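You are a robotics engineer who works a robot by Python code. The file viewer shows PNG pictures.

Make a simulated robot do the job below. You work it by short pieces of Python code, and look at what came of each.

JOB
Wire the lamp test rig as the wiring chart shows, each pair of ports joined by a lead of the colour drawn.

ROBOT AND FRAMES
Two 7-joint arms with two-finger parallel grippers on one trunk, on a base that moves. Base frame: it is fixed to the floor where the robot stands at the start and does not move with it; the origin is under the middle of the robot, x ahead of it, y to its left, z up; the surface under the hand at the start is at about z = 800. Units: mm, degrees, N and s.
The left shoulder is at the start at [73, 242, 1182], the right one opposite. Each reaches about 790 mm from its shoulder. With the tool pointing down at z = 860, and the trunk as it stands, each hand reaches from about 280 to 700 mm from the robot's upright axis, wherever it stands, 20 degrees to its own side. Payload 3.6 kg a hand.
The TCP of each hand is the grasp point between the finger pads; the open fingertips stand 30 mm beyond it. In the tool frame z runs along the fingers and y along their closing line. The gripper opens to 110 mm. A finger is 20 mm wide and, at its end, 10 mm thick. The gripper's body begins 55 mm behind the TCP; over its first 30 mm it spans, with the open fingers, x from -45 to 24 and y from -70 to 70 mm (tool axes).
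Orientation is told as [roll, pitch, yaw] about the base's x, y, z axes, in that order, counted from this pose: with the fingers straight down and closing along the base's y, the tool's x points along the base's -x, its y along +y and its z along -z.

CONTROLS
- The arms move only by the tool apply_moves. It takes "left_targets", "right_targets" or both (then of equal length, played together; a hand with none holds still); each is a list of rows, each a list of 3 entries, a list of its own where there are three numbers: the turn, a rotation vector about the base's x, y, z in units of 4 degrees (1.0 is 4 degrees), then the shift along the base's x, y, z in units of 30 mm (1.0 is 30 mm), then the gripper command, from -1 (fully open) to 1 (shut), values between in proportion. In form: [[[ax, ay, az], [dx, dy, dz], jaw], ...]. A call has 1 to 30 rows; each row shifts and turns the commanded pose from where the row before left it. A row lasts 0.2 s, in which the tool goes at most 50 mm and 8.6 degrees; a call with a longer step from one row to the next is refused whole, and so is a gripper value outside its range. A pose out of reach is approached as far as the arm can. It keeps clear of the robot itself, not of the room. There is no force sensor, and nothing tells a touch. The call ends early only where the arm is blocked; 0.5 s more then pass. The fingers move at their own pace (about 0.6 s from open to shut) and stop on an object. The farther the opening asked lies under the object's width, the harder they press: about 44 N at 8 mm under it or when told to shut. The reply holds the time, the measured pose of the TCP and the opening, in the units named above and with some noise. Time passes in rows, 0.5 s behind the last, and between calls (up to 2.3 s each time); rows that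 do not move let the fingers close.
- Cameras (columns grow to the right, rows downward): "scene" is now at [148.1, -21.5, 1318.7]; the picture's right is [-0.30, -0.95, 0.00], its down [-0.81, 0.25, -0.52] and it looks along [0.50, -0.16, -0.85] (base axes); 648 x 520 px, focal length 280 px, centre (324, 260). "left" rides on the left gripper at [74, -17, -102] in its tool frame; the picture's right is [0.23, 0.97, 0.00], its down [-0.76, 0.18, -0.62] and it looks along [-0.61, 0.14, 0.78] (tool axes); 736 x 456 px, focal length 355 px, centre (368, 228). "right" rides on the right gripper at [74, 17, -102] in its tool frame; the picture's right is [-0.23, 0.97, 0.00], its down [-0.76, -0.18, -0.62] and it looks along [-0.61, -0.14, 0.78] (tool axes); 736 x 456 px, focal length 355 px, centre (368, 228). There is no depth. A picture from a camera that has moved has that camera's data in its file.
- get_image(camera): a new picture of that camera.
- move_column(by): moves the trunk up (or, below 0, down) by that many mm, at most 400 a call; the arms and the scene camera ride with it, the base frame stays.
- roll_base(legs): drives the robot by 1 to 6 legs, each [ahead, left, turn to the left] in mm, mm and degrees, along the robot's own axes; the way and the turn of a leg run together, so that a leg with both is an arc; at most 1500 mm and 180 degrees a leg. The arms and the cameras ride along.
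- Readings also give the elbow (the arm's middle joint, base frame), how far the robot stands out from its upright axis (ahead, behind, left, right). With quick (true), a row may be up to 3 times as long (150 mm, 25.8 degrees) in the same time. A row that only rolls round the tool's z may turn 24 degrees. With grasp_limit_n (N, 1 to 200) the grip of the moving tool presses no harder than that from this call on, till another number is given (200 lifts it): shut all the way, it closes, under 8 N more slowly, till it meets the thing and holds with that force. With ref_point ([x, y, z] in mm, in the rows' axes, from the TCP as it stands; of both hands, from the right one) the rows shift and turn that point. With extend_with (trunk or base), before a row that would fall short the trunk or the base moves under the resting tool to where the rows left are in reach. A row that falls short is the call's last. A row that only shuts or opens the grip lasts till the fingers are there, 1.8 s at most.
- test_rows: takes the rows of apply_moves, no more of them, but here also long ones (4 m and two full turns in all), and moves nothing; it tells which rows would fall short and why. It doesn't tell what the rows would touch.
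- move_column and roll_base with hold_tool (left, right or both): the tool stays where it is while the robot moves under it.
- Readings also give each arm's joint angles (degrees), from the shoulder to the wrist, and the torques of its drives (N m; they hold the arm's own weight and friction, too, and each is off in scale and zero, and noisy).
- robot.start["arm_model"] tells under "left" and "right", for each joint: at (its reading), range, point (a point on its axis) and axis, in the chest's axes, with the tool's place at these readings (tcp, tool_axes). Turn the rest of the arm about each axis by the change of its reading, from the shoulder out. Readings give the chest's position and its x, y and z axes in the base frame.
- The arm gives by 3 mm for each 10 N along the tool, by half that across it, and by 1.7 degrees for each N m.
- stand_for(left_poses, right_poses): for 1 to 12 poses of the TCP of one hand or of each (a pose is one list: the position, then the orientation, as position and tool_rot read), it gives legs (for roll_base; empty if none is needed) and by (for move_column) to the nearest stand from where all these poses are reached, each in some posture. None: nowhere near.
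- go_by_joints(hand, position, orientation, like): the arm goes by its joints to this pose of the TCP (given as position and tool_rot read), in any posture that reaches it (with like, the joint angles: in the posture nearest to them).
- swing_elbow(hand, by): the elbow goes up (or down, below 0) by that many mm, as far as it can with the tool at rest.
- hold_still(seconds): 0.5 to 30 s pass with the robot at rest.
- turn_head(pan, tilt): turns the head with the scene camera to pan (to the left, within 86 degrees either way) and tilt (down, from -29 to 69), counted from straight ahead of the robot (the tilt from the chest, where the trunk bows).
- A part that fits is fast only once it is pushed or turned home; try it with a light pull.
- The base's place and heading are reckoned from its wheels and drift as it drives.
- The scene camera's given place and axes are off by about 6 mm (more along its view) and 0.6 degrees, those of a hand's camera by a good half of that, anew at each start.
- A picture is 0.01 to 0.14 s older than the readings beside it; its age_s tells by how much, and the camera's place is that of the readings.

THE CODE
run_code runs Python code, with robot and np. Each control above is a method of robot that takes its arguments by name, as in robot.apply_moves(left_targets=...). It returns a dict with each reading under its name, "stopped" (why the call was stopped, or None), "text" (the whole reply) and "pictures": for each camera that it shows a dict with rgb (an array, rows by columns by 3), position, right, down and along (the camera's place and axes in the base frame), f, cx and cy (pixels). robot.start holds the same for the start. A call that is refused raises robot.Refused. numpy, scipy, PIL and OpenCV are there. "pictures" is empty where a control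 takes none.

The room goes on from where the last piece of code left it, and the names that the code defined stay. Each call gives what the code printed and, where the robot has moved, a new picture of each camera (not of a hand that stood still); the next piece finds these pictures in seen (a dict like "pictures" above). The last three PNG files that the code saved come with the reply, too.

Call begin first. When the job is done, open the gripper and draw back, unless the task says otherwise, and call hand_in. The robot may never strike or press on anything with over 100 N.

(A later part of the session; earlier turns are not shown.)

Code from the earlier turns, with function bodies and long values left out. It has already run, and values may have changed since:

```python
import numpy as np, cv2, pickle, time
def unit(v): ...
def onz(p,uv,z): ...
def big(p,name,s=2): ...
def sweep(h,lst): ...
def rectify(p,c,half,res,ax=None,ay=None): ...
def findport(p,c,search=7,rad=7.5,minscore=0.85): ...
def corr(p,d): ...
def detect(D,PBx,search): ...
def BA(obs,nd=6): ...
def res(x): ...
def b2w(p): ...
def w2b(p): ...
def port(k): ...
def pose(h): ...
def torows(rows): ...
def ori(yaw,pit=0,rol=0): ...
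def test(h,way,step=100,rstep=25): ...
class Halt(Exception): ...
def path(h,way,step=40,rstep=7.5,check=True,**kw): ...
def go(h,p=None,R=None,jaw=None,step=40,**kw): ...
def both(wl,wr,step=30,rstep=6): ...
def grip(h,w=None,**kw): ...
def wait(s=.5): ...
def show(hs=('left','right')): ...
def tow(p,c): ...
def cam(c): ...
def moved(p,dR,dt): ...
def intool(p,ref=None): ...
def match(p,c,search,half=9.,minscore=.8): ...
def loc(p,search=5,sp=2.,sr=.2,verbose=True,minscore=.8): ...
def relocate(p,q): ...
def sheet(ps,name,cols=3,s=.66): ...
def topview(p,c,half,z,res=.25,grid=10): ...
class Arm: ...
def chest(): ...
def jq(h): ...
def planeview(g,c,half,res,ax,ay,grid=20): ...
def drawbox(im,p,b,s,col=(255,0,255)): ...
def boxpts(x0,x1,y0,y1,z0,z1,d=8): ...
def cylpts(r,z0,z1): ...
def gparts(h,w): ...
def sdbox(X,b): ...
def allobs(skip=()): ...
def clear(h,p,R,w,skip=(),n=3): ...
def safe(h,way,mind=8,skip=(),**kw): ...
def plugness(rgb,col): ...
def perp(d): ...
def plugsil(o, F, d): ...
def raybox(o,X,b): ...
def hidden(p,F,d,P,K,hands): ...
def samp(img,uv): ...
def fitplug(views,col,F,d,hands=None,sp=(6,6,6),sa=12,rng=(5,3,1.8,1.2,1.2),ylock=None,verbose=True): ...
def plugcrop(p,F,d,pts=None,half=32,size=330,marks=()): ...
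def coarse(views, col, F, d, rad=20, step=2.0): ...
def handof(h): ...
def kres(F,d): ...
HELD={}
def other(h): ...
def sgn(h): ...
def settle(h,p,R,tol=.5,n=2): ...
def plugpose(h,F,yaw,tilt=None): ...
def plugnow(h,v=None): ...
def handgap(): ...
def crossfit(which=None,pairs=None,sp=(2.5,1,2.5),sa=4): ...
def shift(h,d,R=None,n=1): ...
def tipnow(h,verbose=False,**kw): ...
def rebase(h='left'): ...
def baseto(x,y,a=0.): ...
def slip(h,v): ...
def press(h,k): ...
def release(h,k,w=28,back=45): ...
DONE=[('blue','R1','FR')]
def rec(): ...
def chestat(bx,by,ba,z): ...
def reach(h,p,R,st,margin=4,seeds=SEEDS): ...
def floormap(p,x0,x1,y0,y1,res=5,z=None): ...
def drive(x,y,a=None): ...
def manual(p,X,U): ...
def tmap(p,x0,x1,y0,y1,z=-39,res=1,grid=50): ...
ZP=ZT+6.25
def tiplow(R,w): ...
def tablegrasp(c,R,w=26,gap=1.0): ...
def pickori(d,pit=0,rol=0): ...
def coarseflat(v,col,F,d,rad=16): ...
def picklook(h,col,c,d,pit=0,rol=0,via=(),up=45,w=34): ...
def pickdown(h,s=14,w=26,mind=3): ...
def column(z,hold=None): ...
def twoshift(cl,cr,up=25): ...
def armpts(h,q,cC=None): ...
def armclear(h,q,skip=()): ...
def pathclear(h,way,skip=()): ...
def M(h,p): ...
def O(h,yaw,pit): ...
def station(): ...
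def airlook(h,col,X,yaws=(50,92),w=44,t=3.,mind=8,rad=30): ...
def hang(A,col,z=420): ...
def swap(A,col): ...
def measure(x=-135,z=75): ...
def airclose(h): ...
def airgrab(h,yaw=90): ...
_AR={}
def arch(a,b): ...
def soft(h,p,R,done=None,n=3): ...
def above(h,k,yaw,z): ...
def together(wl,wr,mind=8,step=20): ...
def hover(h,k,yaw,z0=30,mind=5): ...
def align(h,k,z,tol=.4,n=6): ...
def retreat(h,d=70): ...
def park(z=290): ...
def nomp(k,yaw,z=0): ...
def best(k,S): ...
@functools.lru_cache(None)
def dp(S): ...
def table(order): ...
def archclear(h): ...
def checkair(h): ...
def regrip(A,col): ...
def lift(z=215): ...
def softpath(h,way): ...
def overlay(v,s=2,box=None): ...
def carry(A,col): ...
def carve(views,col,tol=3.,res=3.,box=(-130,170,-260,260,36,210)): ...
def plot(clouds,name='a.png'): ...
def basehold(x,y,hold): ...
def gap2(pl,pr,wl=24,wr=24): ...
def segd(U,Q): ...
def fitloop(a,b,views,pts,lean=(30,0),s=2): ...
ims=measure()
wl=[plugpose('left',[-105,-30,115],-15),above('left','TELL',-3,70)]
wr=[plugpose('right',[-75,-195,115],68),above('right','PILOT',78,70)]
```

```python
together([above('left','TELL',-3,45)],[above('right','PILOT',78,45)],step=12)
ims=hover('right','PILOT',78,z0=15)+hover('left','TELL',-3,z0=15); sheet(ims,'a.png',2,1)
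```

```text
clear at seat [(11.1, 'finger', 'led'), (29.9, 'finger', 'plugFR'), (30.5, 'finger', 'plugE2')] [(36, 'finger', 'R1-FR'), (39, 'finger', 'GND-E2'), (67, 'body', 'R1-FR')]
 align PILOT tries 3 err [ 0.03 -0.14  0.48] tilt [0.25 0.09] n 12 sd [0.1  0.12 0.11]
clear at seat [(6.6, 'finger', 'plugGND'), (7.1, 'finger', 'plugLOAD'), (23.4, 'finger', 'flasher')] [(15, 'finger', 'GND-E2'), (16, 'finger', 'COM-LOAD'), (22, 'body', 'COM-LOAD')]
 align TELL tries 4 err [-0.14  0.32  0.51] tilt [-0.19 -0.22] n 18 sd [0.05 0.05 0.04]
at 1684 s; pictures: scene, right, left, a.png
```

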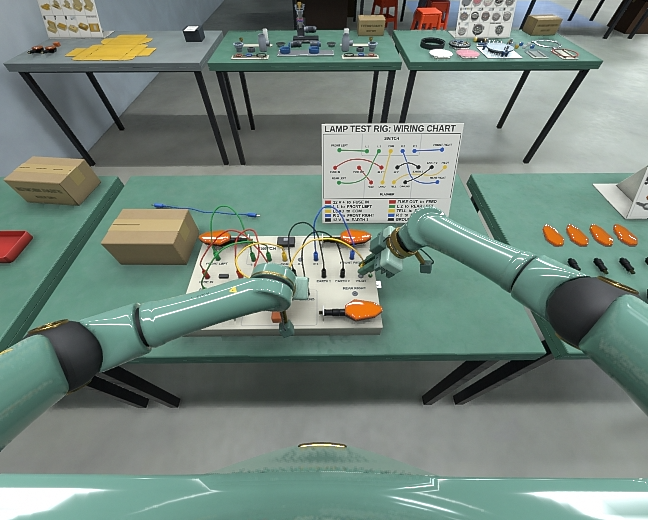

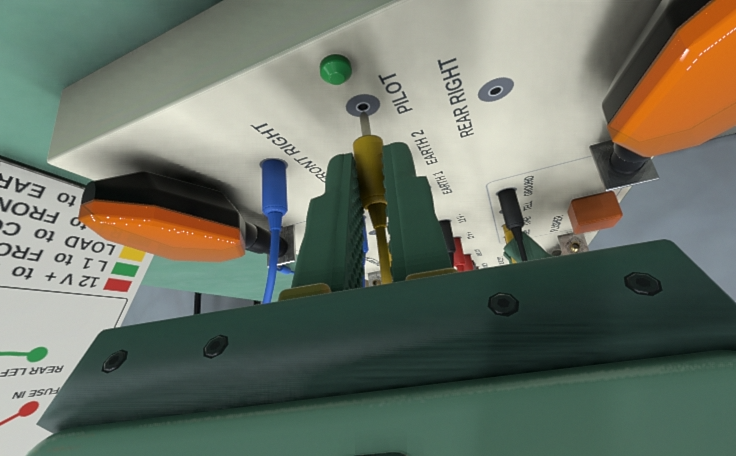

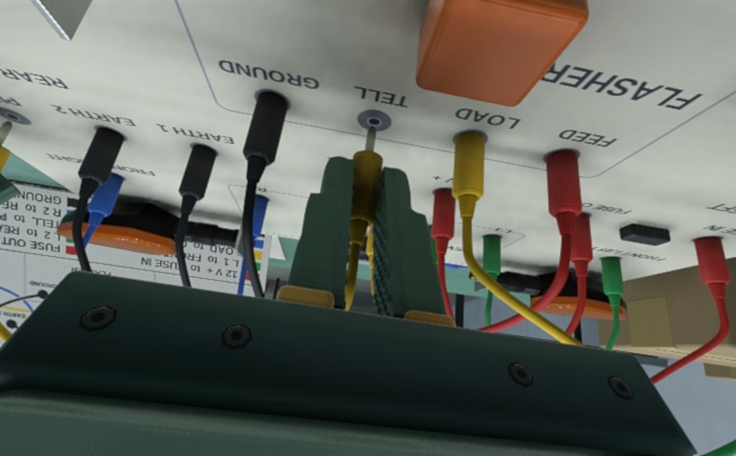

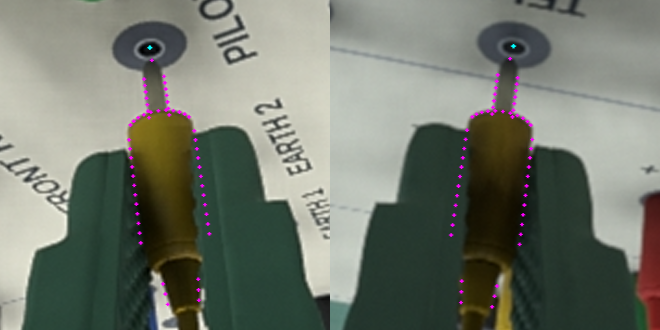

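```python
align('right','PILOT',3.3,tol=.5); ims=press('right','PILOT')
align('left','TELL',3.2,tol=.5); ims+=press('left','TELL'); sheet([ims[2],ims[5]],'a.png',2,1)
```

```text
align PILOT tries 1 err [ 0.09 -0.09  0.35] tilt [0.25 0.09] n 12 sd [0.1  0.12 0.11]
  cmd -3.2 tip [-0.23  1.08 -2.51] n 11
  cmd 1.8 tip [-0.42  0.77  2.6 ] n 12
Traceback (most recent call last):
  File "code136", line 1, in <module>
    align('right','PILOT',3.3,tol=.5); ims=press('right','PILOT')
                                           ~~~~~^^^^^^^^^^^^^^^^^
Halt: pin did not enter
at 1687 s; pictures: scene, a.png
```

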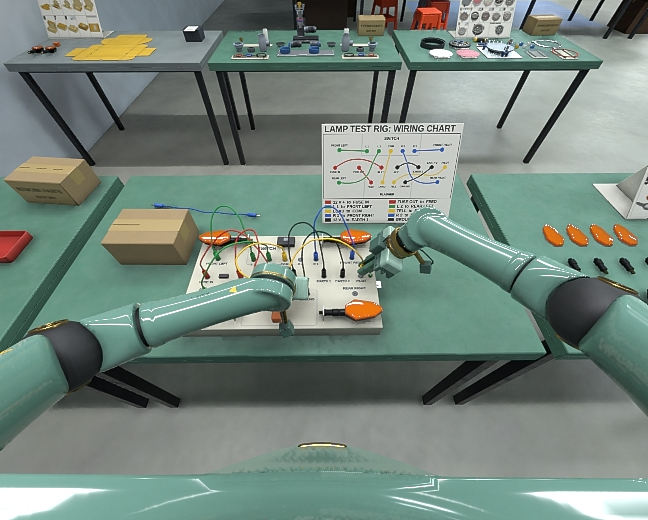

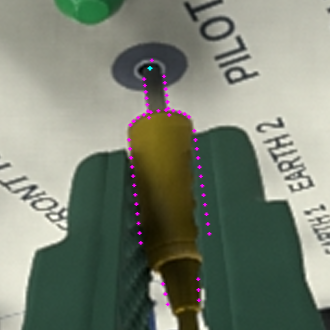

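```python
align('right','PILOT',2.2,tol=.5); ims=press('right','PILOT')
align('left','TELL',3.2,tol=.5); ims+=press('left','TELL'); sheet([ims[2],ims[5]],'a.png',2,1)
```

```text
align PILOT tries 5 err [0.12 0.4  0.18] tilt [0.26 0.1 ] n 11 sd [0.1  0.12 0.11]
  cmd -3.2 tip [-0.    0.37 -2.55] n 12
  cmd -9.2 tip [ 0.05  0.32 -8.03] n 10
  cmd -21.5 tip [  0.06   0.46 -16.41] n 8
  cmd -23.5 tip [  0.09   0.51 -16.43] n 8
  cmd -15.4 tip [  0.05   0.43 -16.41] n 8
  cmd -20.4 tip [  0.08   0.5  -16.42] n 8
 align TELL tries 1 err [-0.16  0.09  0.28] tilt [-0.2  -0.24] n 18 sd [0.05 0.05 0.04]
  cmd -3.2 tip [-0.04 -0.27 -2.65] n 16
  cmd -9.2 tip [-0.22 -0.02 -7.81] n 15
  cmd -21.5 tip [ -0.14   0.03 -15.87] n 11
  cmd -23.5 tip [ -0.11   0.02 -15.89] n 11
  cmd -14.9 tip [ -0.2    0.04 -15.88] n 11
  cmd -19.9 tip [ -0.16   0.04 -15.87] n 11
at 1706 s; pictures: scene, right, left, a.png
```

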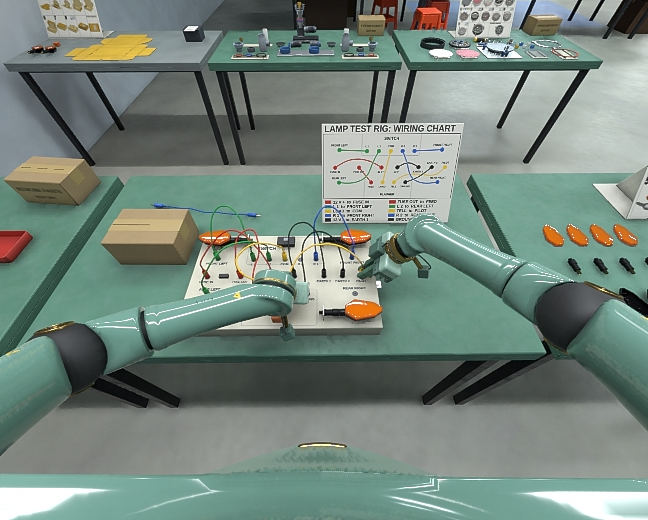

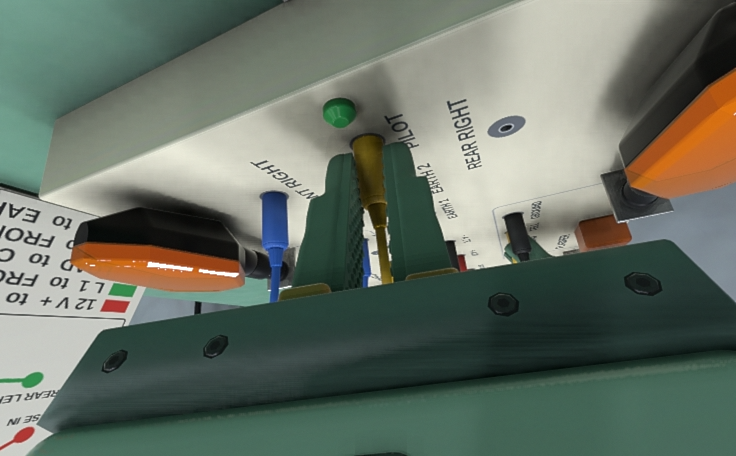

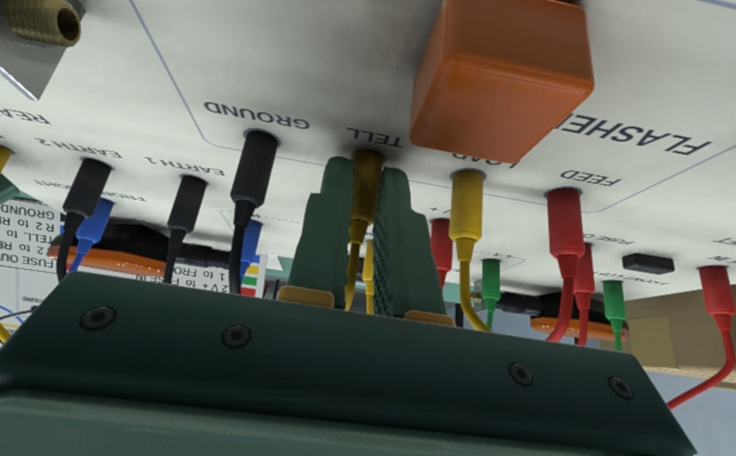

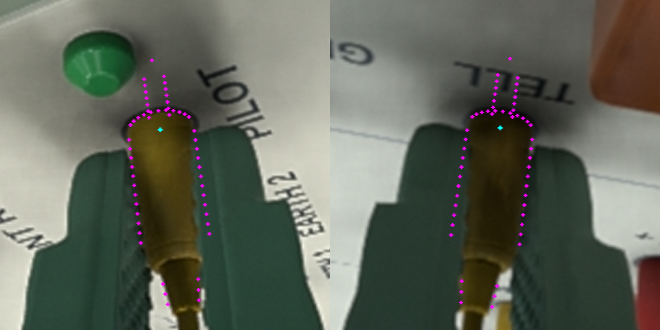

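```python
ims=release('right','PILOT',w=22); retreat('right',80)
ims+=release('left','TELL',w=22); retreat('left',80); DONE.append(('yellow','TELL','PILOT'))
safe('left',[([-170,-10,290],ori(-25,-20))],step=25)
safe('right',[([-20,-290,280],ori(78,-22))],step=25)
column(1400)
safe('left',[([-190,150,330],ori(-50,-15))],step=25)
V=[]
grip('right',110); safe('right',[([0,-100,310],ori(85,2))],step=25); wait(); V.append(loc(cam('right'),search=8))
safe('right',[([25,-260,270],ori(88,-28))],step=25); wait(); V.append(loc(cam('right'),search=8))
grip('left',110); safe('left',[([-110,-40,290],ori(-15,-15))],step=25); wait(); V.append(loc(cam('left'),search=8))
for v,n in zip(V,'abc'): big(v,n+'.png',2)
print(handgap()); show()
```

```text
plug F [   0.03 -210.03    0.35] d [ 0.   -0.03 -1.  ] n [[24, 0, 6, 10, 1], [24, 3, 6, 7, 0]] med 0.12 sd [0.08 0.18 0.16 0.77 0.31]
plug F [-54.97 -21.86  -0.8 ] d [ 0.    0.01 -1.  ] n [[24, 3, 6, 5, 0], [23, 6, 5, 7, 1]] med 0.18 sd [0.19 0.06 0.19 0.21 0.97]
loc right n 30 med px 0.06 d [ 1.55  0.01  0.08 -0.03 -0.06  0.18] sd [0.56 0.4  0.42]
loc right n 9 med px 0.04 d [ 1.87 -1.54 -0.36 -0.    0.07  0.11] sd [0.76 0.53 0.81]
loc left n 27 med px 0.04 d [ 0.67 -1.4  -0.24  0.06  0.05  0.11] sd [0.5  0.37 0.22]
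149.6002725074286
left [-108.4  -38.3  294.7] [  0.1 -14.7 -15.4] w 109.7 q [80, 28, -91, 108, 95, -98, 97] elb [-227.  253.  500.]
right [  24.7 -261.9  273.3] [  0.2 -27.7  87.8] w 109.3 q [67, 24, -63, 57, 116, -94, -36] elb [-249. -455.  449.]
t 1727.9 base [-546. -102.] -1.3 chest z 1401.9
at 1728 s; pictures: scene, right, left, a.png, b.png, c.png
```

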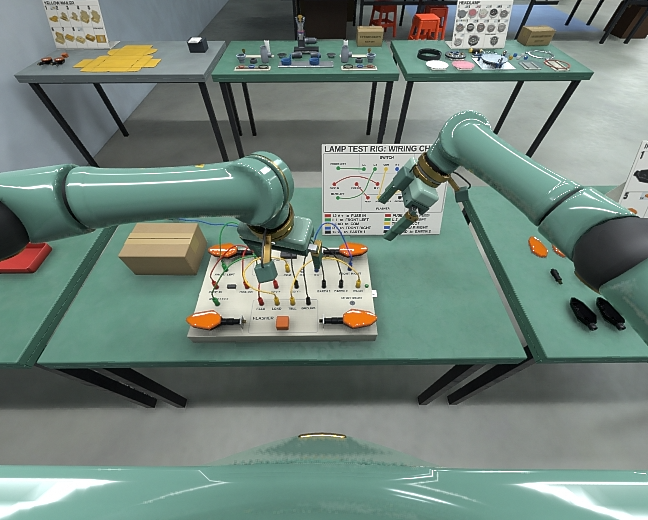

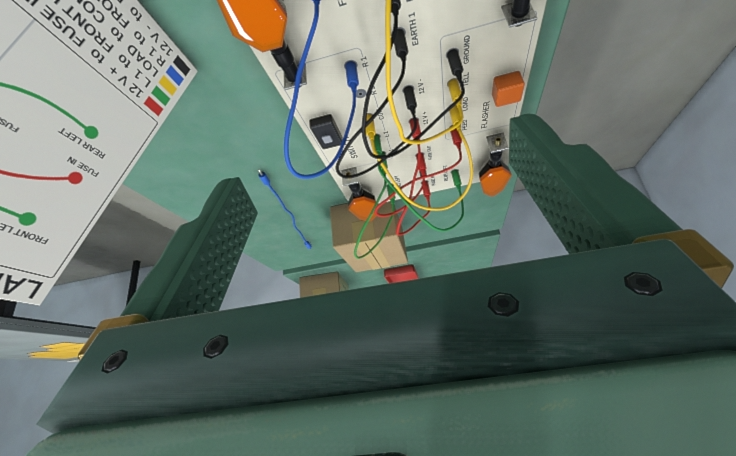

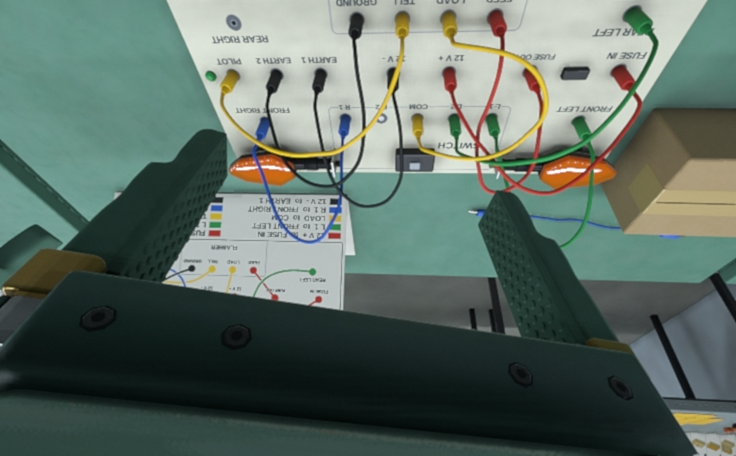

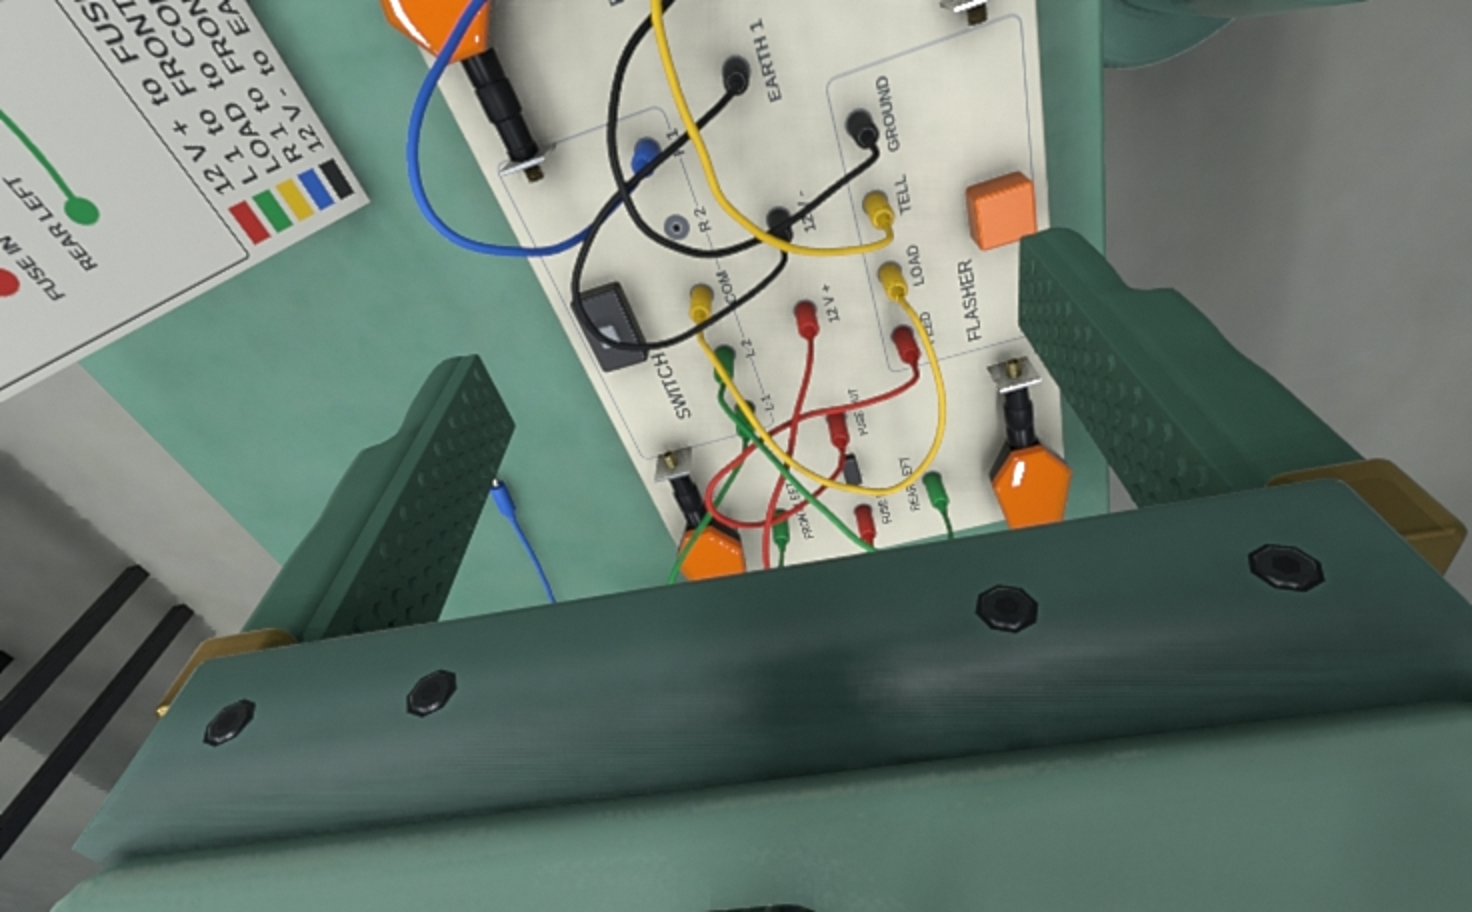

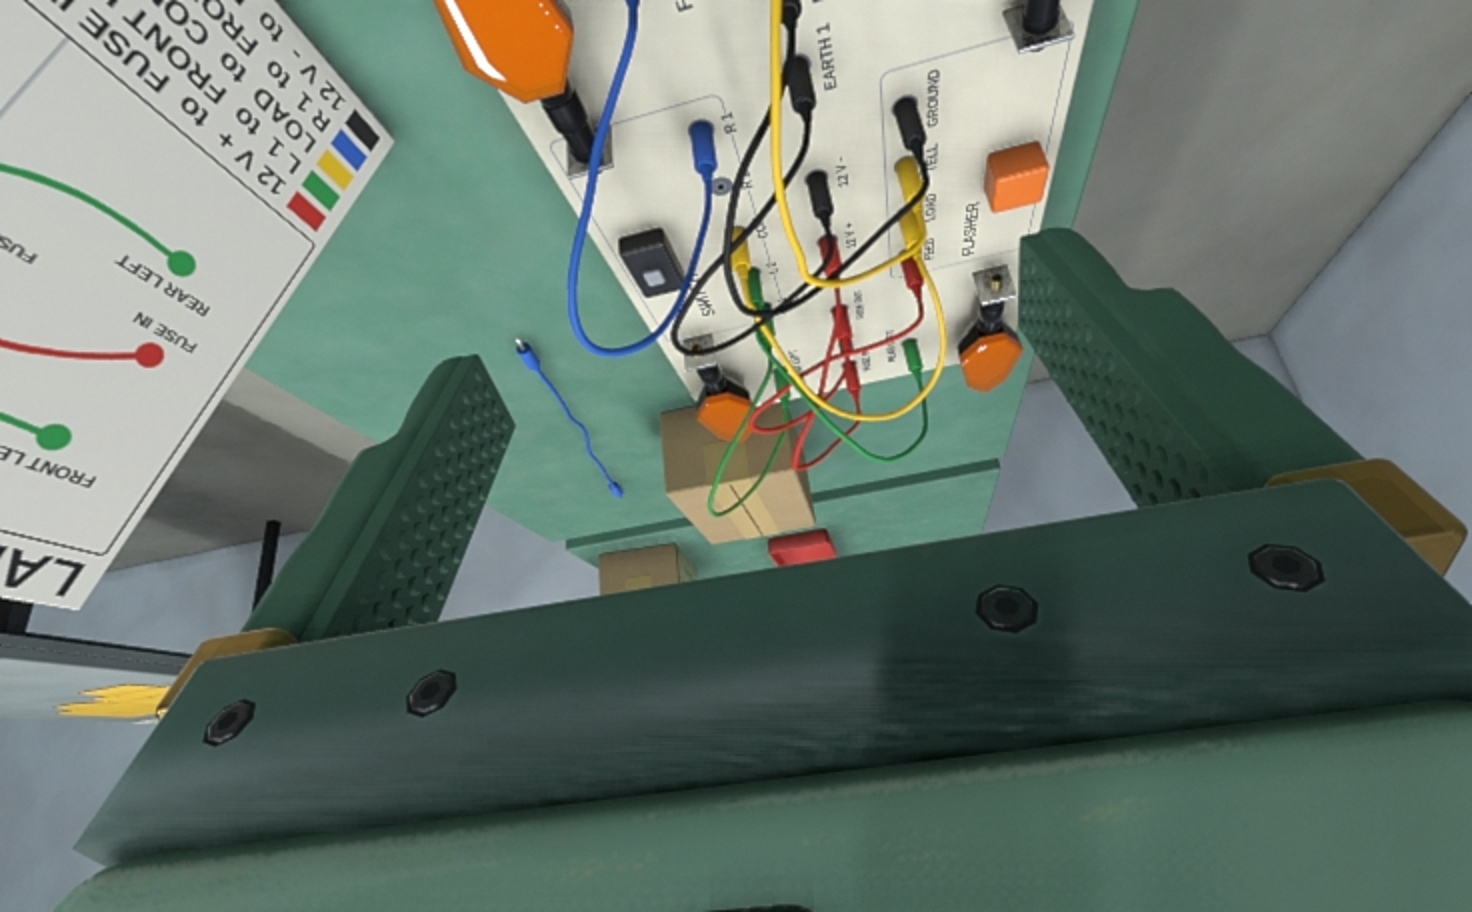

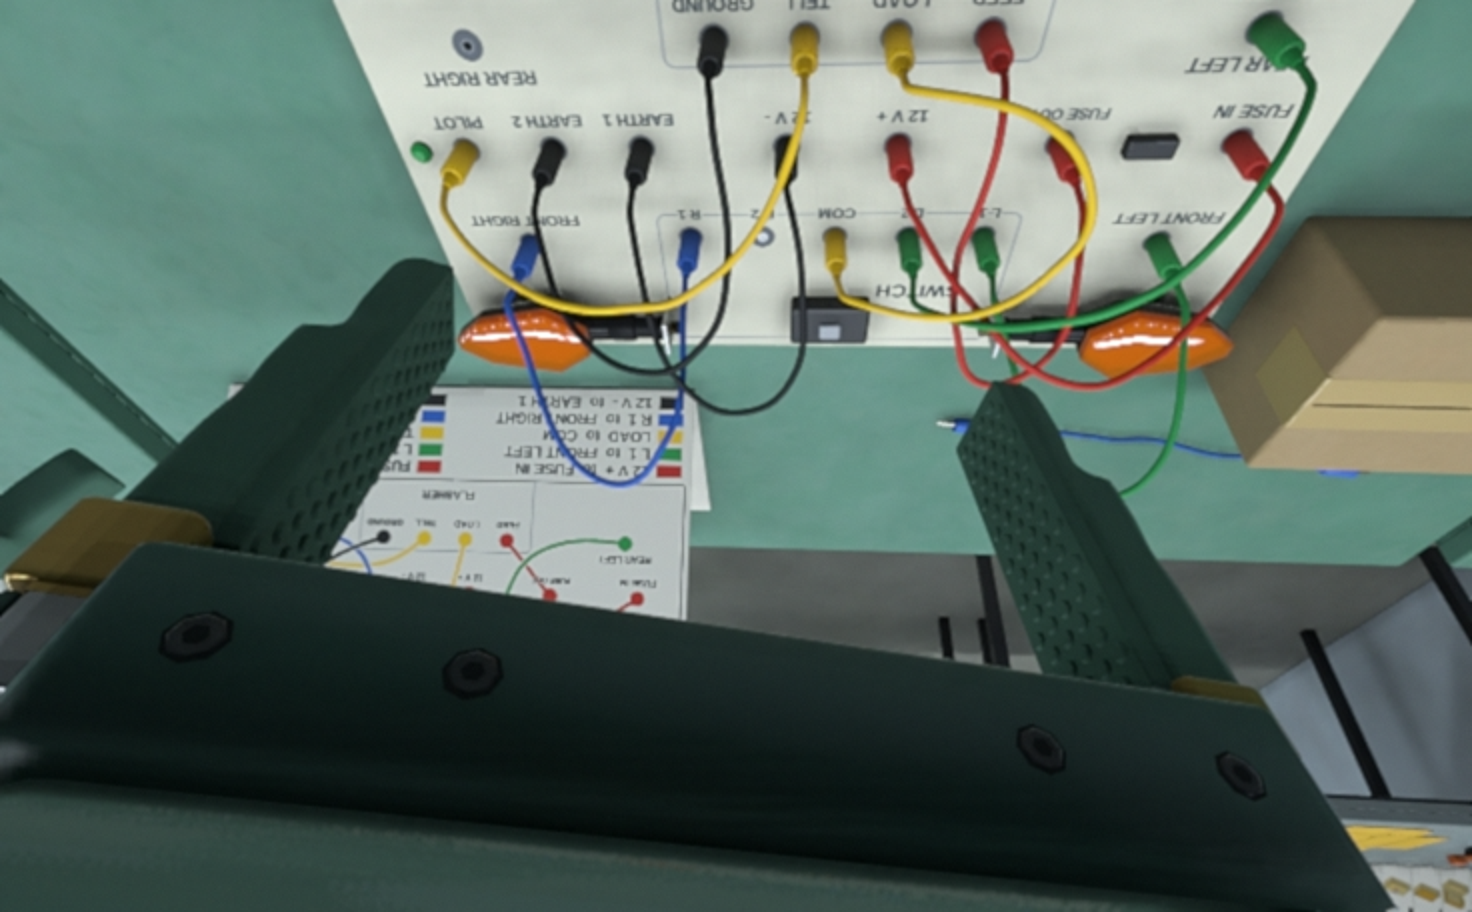

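```python
pts=[[(888,235),(860,250),(820,252),(775,243),(735,218),(708,175),(688,120),(668,60),(657,0)],
[(915,245),(895,265),(860,280),(825,284),(800,265),(785,215),(777,150),(775,70),(778,0)],
[(806,80),(800,130),(785,190),(755,245),(710,285),(660,306),(600,311),(540,300),(490,272),(452,230),(445,195)]]
X=fitloop('TELL','PILOT',V,pts,lean=(30,0)); _AR['TELL','PILOT']=X; print(X[1:-1:3].round().astype(int).tolist())
dt=np.array([np.sin(np.radians(32)),0,np.cos(np.radians(32))])
for h in('left','right'): HELD[h]=dict(col='blue',F=np.array([8.,.4,36.3]),d=dt)
for y in(-150,-160,-170,-180): print('R2',y,clear('left',*above('left','R2',y,0),22,skip=('rig','table')),soft('left',*above('left','R2',y,0),n=4))
for y in(60,70,80,88,95): print('RR',y,clear('right',*above('right','RR',y,0),22,skip=('rig','table')),soft('right',*above('right','RR',y,0)))
WL=[([110,-30,200],-110),([125,-35,150],-135),([125,-40,100],-155),([120,-44,60],-160),([58,-44,55],-160),([58,-44,0],-160)]
for st in[(-405,-160,0,1250),(-405,-200,0,1250),(-405,-160,0,1290),(-405,-160,0,1220)]:
    print(st)
    for p,y in WL: print('  ',p,y,reach('left',*plugpose('left',p,y),st))
    print('  R',reach('right',*above('right','RR',85,0),st),reach('right',*above('right','RR',85,200),st))
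HELD.clear()
print([j['range'] for j in robot.start['arm_model']['left']['joints']] if 'joints' in robot.start['arm_model']['left'] else robot.start['arm_model']['left'])
```

```text
TELL PILOT rms px [1.05, 0.37, 0.95]
[[-55, -22, 38], [-45, -23, 65], [-23, -32, 82], [-1, -48, 95], [13, -71, 107], [18, -100, 113], [19, -129, 112], [16, -157, 103], [10, -182, 87], [3, -201, 66], [0, -210, 38]]
R2 -150 [(2.5, 'finger', 'plugCOM'), (14.2, 'finger', 'plugR1'), (26.2, 'finger', 'switch')] [(-1, 'body', 'VM-E1'), (10, 'finger', 'COM-LOAD'), (13, 'body', 'COM-LOAD'), (15, 'finger', 'VM-E1')]
R2 -160 [(6.3, 'finger', 'plugCOM'), (14.6, 'finger', 'plugR1'), (28.7, 'finger', 'switch')] [(-2, 'body', 'VM-E1'), (13, 'finger', 'COM-LOAD'), (16, 'finger', 'R1-FR'), (16, 'finger', 'VM-E1')]
R2 -170 [(9.0, 'finger', 'plugCOM'), (12.2, 'finger', 'plugR1'), (26.3, 'finger', 'switch')] [(-2, 'body', 'VM-E1'), (12, 'body', 'R1-FR'), (15, 'finger', 'COM-LOAD'), (16, 'finger', 'R1-FR')]
R2 -180 [(10.6, 'finger', 'plugCOM'), (11.4, 'finger', 'plugR1'), (24.4, 'finger', 'switch')] [(-3, 'body', 'VM-E1'), (5, 'body', 'R1-FR'), (16, 'finger', 'COM-LOAD'), (16, 'finger', 'R1-FR')]
RR 60 [(-0.4, 'finger', 'lampRR'), (22.9, 'body', 'lampRR'), (26.3, 'finger', 'plugPILOT')] [(30, 'finger', 'TELL-PILOT'), (43, 'finger', 'GND-E2'), (50, 'body', 'TELL-PILOT')]
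RR 70 [(1.0, 'finger', 'lampRR'), (22.9, 'body', 'lampRR'), (24.1, 'finger', 'plugPILOT')] [(30, 'finger', 'TELL-PILOT'), (39, 'finger', 'GND-E2'), (42, 'body', 'TELL-PILOT')]
RR 80 [(5.2, 'finger', 'lampRR'), (22.9, 'body', 'lampRR'), (23.5, 'finger', 'plugPILOT')] [(29, 'finger', 'TELL-PILOT'), (34, 'body', 'TELL-PILOT'), (36, 'finger', 'GND-E2')]
RR 88 [(9.3, 'finger', 'lampRR'), (22.1, 'finger', 'plugPILOT'), (22.9, 'body', 'lampRR')] [(27, 'finger', 'TELL-PILOT'), (28, 'body', 'TELL-PILOT'), (34, 'finger', 'GND-E2')]
RR 95 [(10.7, 'finger', 'lampRR'), (19.2, 'finger', 'plugPILOT'), (23.0, 'body', 'lampRR')] [(22, 'body', 'TELL-PILOT'), (25, 'finger', 'TELL-PILOT'), (34, 'finger', 'GND-E2')]
(-405, -160, 0, 1250)
   [110, -30, 200] -110 [  81.25   35.28  -67.56   79.73  140.04 -108.16  -31.89]
   [125, -35, 150] -135 [  80.85   21.28  -69.64   55.34  146.09 -125.77  -55.58]
   [125, -40, 100] -155 [  79.79    7.96  -70.33   33.41  142.94 -136.47  -77.17]
   [120, -44, 60] -160 [  77.78    1.17  -69.44   21.09  134.36 -133.36  -90.91]
   [58, -44, 55] -160 [  70.46   19.59  -72.54   62.73  138.8  -127.71  -72.05]
   [58, -44, 0] -160 [  65.68   15.85  -71.59   54.24  130.05 -122.52  -81.69]
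  R [ 51.95  38.9  -80.86 116.49  75.49 -65.83   6.61] [ 80.56  41.01 -75.22 131.22 106.03 -81.71  26.74]
(-405, -200, 0, 1250)
   [110, -30, 200] -110 [  81.29   39.83  -67.58   79.33  142.91 -110.42  -35.07]
   [125, -35, 150] -135 [  80.92   25.76  -69.97   55.94  148.33 -128.06  -57.58]
   [125, -40, 100] -155 [  79.45   13.4   -70.82   36.73  144.96 -138.29  -77.85]
   [120, -44, 60] -160 [  76.6     8.41  -69.7    28.65  136.83 -135.51  -89.15]
   [58, -44, 55] -160 [  70.24   24.82  -72.47   64.86  140.23 -129.01  -74.18]
   [58, -44, 0] -160 [  65.31   21.04  -71.34   56.66  131.35 -123.72  -83.66]
  R [ 53.35  31.82 -82.64 113.4   73.24 -67.67  11.87] [ 81.99  32.93 -77.21 127.84 103.02 -82.18  31.97]
(-405, -160, 0, 1290)
   [110, -30, 200] -110 [  75.78   33.43  -67.57   75.67  135.67 -105.35  -37.45]
   [125, -35, 150] -135 [  76.36   17.51  -68.87   47.09  140.5  -123.19  -63.32]
   [125, -40, 100] -155 None
   [120, -44, 60] -160 None
   [58, -44, 55] -160 [  66.3    15.05  -71.92   52.29  132.33 -124.42  -81.14]
   [58, -44, 0] -160 [  62.73    9.14  -70.84   38.93  123.57 -118.29  -93.42]
  R [ 46.96  36.73 -81.11 108.77  73.46 -60.87  -0.5 ] [ 73.15  40.96 -77.05 128.45  99.48 -78.95  22.01]
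(-405, -160, 0, 1220)
   [110, -30, 200] -110 [  85.73   36.38  -67.65   82.09  143.6  -110.24  -27.96]
   [125, -35, 150] -135 [  84.68   23.45  -70.14   60.09  150.34 -127.67  -50.42]
   [125, -40, 100] -155 [  82.78   12.53  -71.68   43.47  149.61 -139.06  -68.58]
   [120, -44, 60] -160 [  79.35    8.65  -70.76   37.84  142.64 -137.44  -77.89]
   [58, -44, 55] -160 [  74.08   22.24  -72.94   68.94  143.61 -129.77  -66.17]
   [58, -44, 0] -160 [  68.69   19.46  -72.01   62.63  134.77 -125.06  -74.63]
  R [ 56.24  40.16 -80.64 121.79  77.75 -69.37  11.8 ] [ 86.38  40.82 -73.6  132.6  111.39 -83.55  29.97]
{'at': [118.06, 14.77, -91.88, 87.75, 146.86, -115.0, 111.5], 'range': [[-66.0, 170.0], [-23.0, 147.0], [-147.0, 147.0], [2.0, 144.0], [-164.0, 164.0], [-164.0, 164.0], [-172.0, 172.0]], 'point': [[19.4, 173.8, 0.2], [19.4, 241.9, 0.2], [99.3, 265.7, 42.8], [292.6, 293.3, 144.8], [342.4, 213.7, 168.1], [396.0, 26.6, 189.4], [404.2, 26.5, 135.0]], 'axis': [[0.0, -1.0, 0.0001], [-0.4708, 0.0001, 0.8822], [-0.8531, -0.255, -0.4552], [0.4632, 0.0315, -0.8857], [-0.2735, 0.9557, -0.109], [-0.8717, 0.3166, 0.3741], [-0.1494, 0.0002, 0.9888]], 'slides': [False, False, False, False, False, False, False], 'tcp': [424.3, 26.5, 1.5], 'tool_axes': [[-0.9888, -0.001, -0.1494], [-0.001, 1.0, -0.0003], [0.1494, -0.0002, -0.9888]]}
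at 1728 s; pictures: none, as the robot has not moved
```

```python
grip('left',44); grip('right',44)
safe('left',[([-190,130,410],ori(-60,-15))],step=25)
safe('right',[([-170,-320,410],ori(60,-15))],step=25)
column(1290); baseto(-400,300,0); show(); 
rebase('right'); baseto(-392,300,30); show()
```

```text
left [-54.  545.9 295.3] [  0.2 -15.1 -58. ] w 44.4 q [83, 69, -70, 135, 124, -102, 38] elb [-225.  832.  431.]
right [-20.4  98.8 300.4] [  0.4 -15.3  61.7] w 44.3 q [87, 62, -74, 129, 124, -102, 37] elb [-180. -193.  434.]
t 1739.5 base [-402.  301.] 0.6 chest z 1290.9
loc right n 2 med px 0.01 d [ 0.09 -1.58  0.98 -0.04 -0.02  0.08] sd [5.03 4.44 6.2 ]
left [-203.5  682.7  295.5] [  0.2 -15.1 -29. ] w 44.4 q [83, 69, -70, 135, 124, -102, 38] elb [-501.  848.  428.]
right [ 43.1 309.2 298.6] [  0.5 -15.3  90.9] w 44.3 q [87, 62, -74, 129, 124, -102, 37] elb [ 46. -22. 431.]
t 1741.8 base [-392.  304.] 30.0 chest z 1290.7
at 1742 s; pictures: scene, right, left
```

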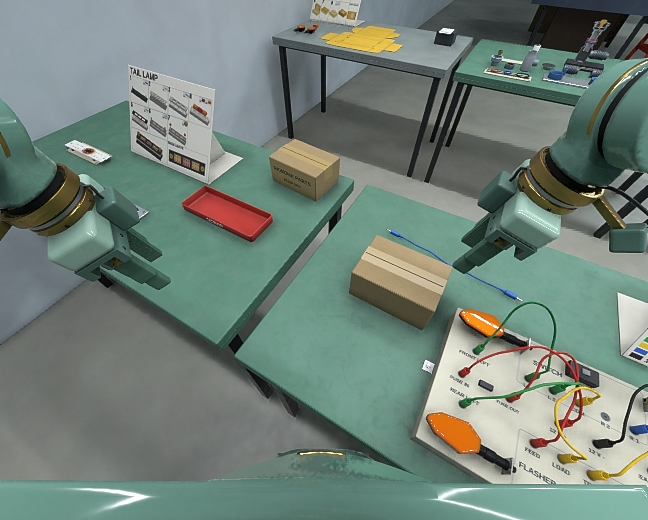

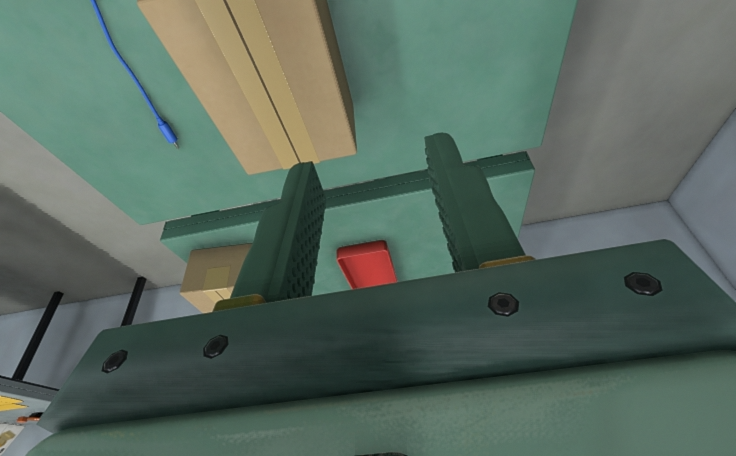

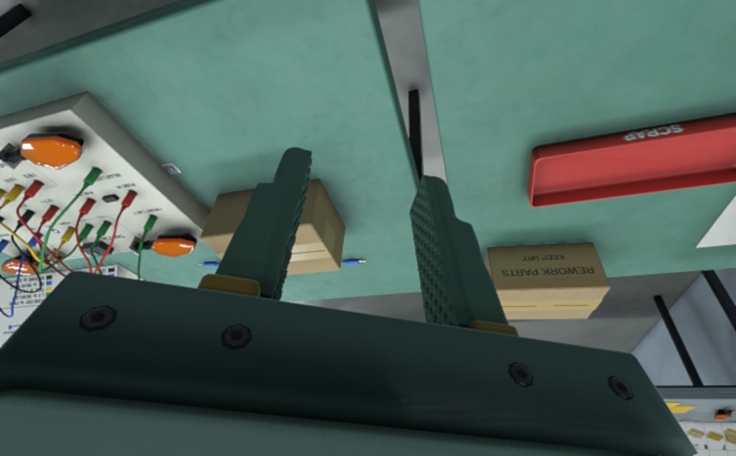

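```python
safe('right',[([120,150,300],ori(82,-5))],step=25); q=rebase('right')
column(1190,'right'); show()
s=cam('scene'); print(onz(s,(0,0),ZP)*0, archclear('right'))
safe('right',[([200,120,290],ori(80,0))],step=25); wait(); v=loc(cam('right'),search=8); big(v,'a.png',1.5); show()
```

```text
loc right n 2 med px 0.02 d [-0.21 -1.68  0.42 -0.03  0.02  0.28] sd [4.68 4.42 5.29]
left [-204.5  684.9  193.4] [  0.1 -15.1 -29. ] w 44.4 q [83, 72, -65, 140, 125, -103, 42] elb [-489.  859.  323.]
right [119.2 151.1 299.1] [-0.1 -5.  81.8] w 44.3 q [107, 82, -70, 119, 161, -140, 43] elb [   3. -101.  365.]
t 1746.2 base [-392.  304.] 29.9 chest z 1193.2
[ 0.  0. -0.] 170
loc right n 2 med px 0.03 d [ 0.2  -1.59 -0.01 -0.06  0.01  0.  ] sd [0.84 1.05 1.37]
left [-203.8  683.   193.9] [  0.1 -15.1 -29. ] w 44.4 q [82, 72, -64, 140, 125, -104, 42] elb [-488.  856.  323.]
right [200.5 118.5 289.5] [ 0.3  0.1 80.2] w 44.3 q [107, 77, -76, 100, 156, -147, 33] elb [ 22. -81. 367.]
t 1748.2 base [-392.  304.] 29.9 chest z 1194.1
at 1748 s; pictures: scene, right, left, a.png
```

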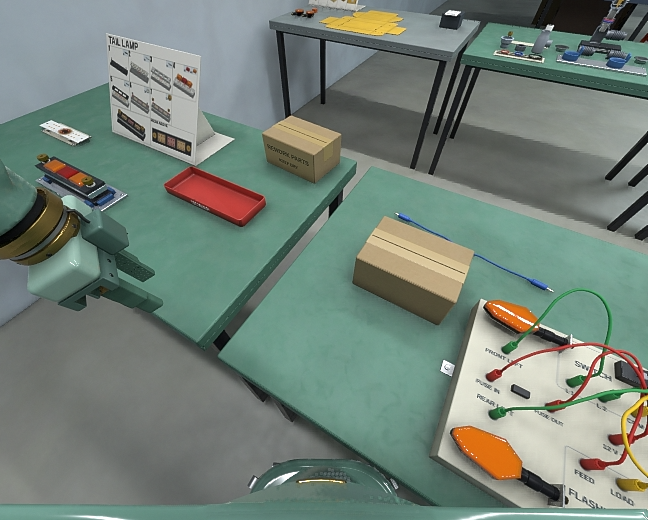

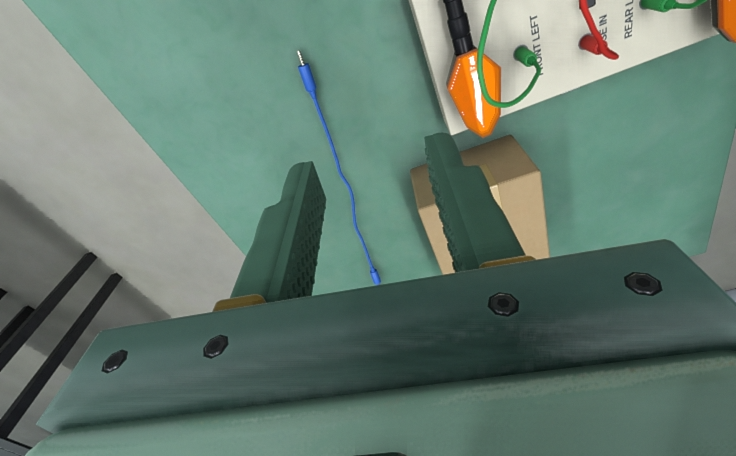

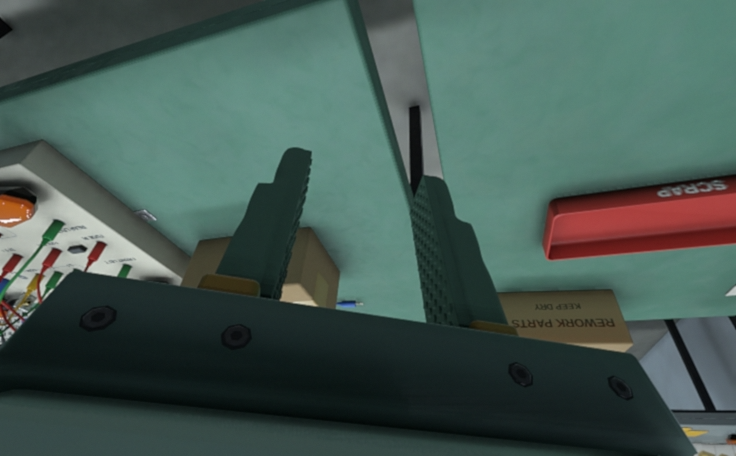

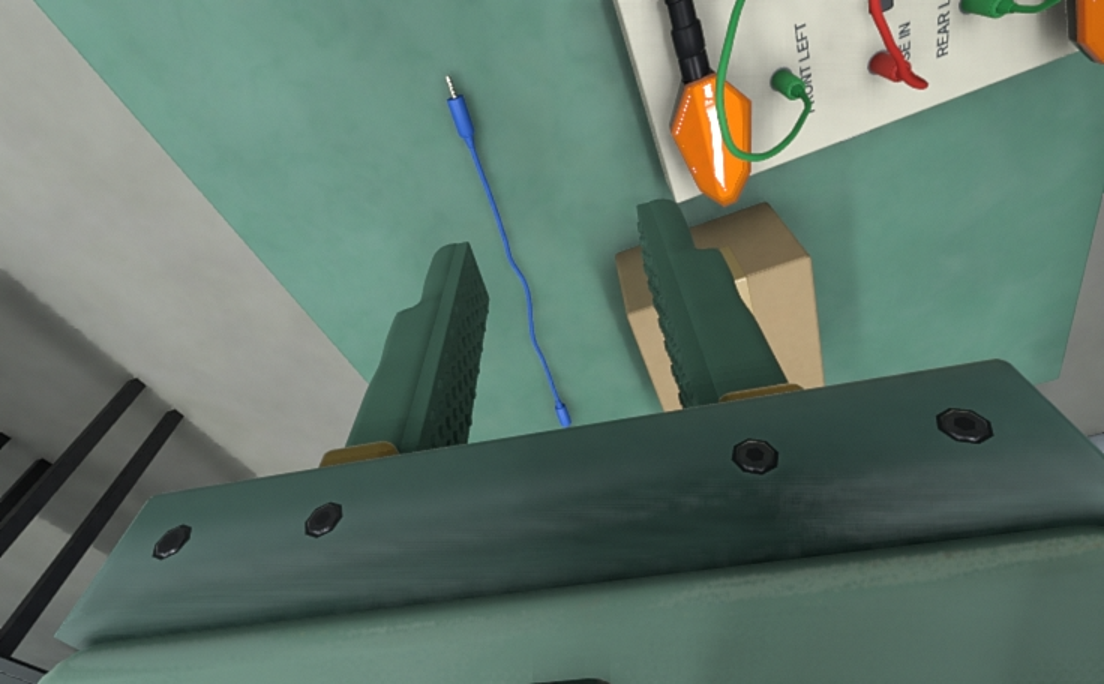

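```python
v=cam('right'); a=onz(v,(303.5,65),ZP); b=onz(v,(311,92),ZP); print(a,b)
c=(a+b)/2; d=unit(a-b)
ims=[picklook('right','blue',c[:2],d[:2],via=[([280,135,230],ori(81,0))])]; sheet(ims,'a.png',1,1); show(); print(archclear('right'))
```

```text
[279.37 123.11 -38.75] [285.93 152.86 -38.75]
coarse 1.00 [0.5 0.5 0. ]
plug F [281.54 122.3  -38.75] d [-0.17 -0.97  0.16] n [[24, 12, 5, 6, 1]] med 0.13 sd [0.08 0.12 0.15 1.62 0.37]
left [-204.   682.9  194. ] [  0.2 -15.1 -29. ] w 44.4 q [82, 72, -64, 140, 125, -104, 42] elb [-488.  856.  323.]
right [282.8 142.3  34.3] [ 0.1 -0.  77.4] w 34.3 q [67, 63, -67, 76, 108, -99, -6] elb [ 52. -25. 270.]
t 1751.8 base [-392.  304.] 29.9 chest z 1194.1
102
at 1752 s; pictures: scene, right, a.png
```

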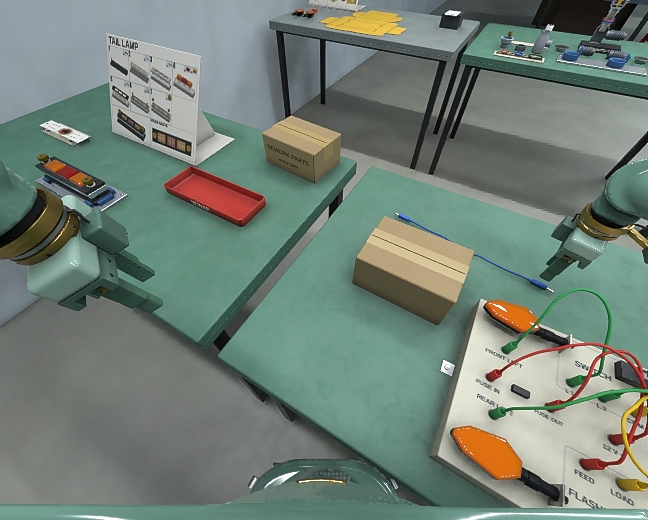

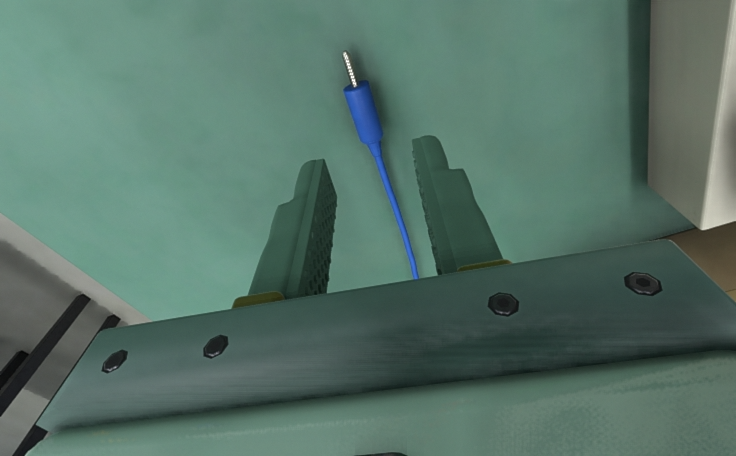

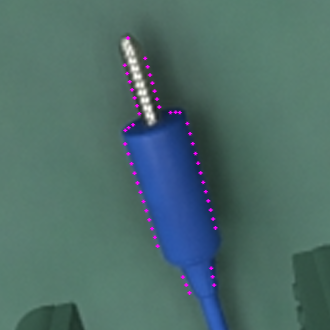

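```python
ims=[pickdown('right',w=24)]; p,R=pose('right')
safe('right',[(p+[0,0,60],R,None,12),([p[0],p[1]+10,200],R),([p[0]-5,p[1]+20,300],R)],step=18,mind=1)
sheet(ims,'a.png',1,1); show()
```

```text
[(60.0, '', '')]
miss [ 0.2  -0.93  0.03]
width 11.0
left [-203.8  683.   193.5] [  0.1 -15.  -29. ] w 44.4 q [80, 72, -64, 140, 123, -103, 41] elb [-489.  856.  324.]
right [279.9 157.7 299.2] [ 0.2  0.1 80.1] w 11.0 q [107, 61, -76, 76, 148, -146, 23] elb [ 67.  -7. 384.]
t 1760.0 base [-392.  304.] 29.9 chest z 1198.7
at 1760 s; pictures: scene, right, a.png
```

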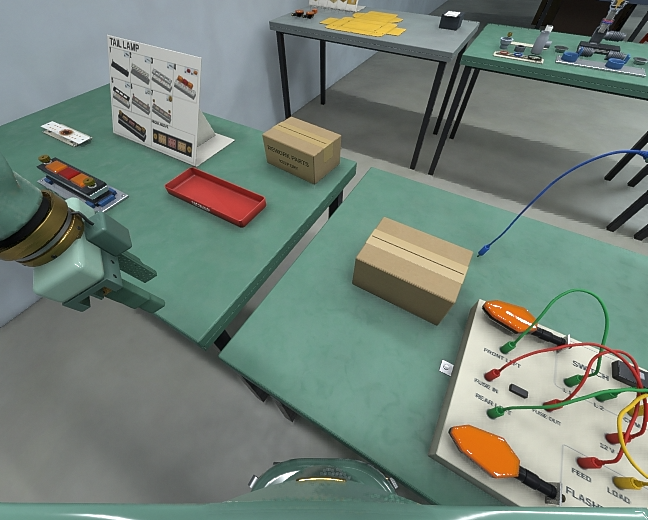

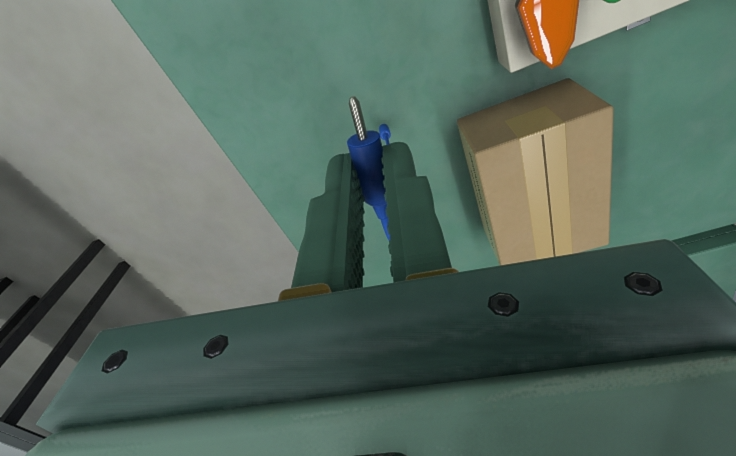

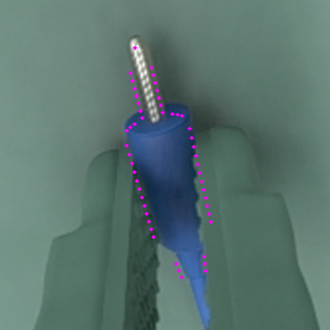

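```python
ims=carry('right','blue'); sheet(ims,'a.png',2,1); checkair('left'); show()
```

```text
loc right n 17 med px 0.03 d [ 3.37 -2.38  1.58  0.07  0.15  0.19] sd [1.26 1.13 1.05]
coarse [5.  2.5 5. ] score 1.00
plug F [-166.8    -4.71   83.25] d [ 0.01 -0.02 -1.  ] n [[24, 10, 6, 11, 1], [24, 8, 6, 11, 1]] med 0.27 sd [0.09 0.16 0.12 0.55 0.32]
left [-172.4   47.5  170.9] [ -0.2 -32.  -92. ] w 44.4 q [53, 34, -76, 98, 95, -70, -17] elb [-327.  388.  369.]
right [-169.4  -85.9  417.6] [ 0.1 -7.6 89.8] w 11.0 q [103, 31, -90, 106, 135, -102, 17] elb [-275. -379.  588.]
t 1799.8 base [-578.   -3.] -0.3 chest z 1380.0
at 1800 s; pictures: scene, right, left, a.png
```

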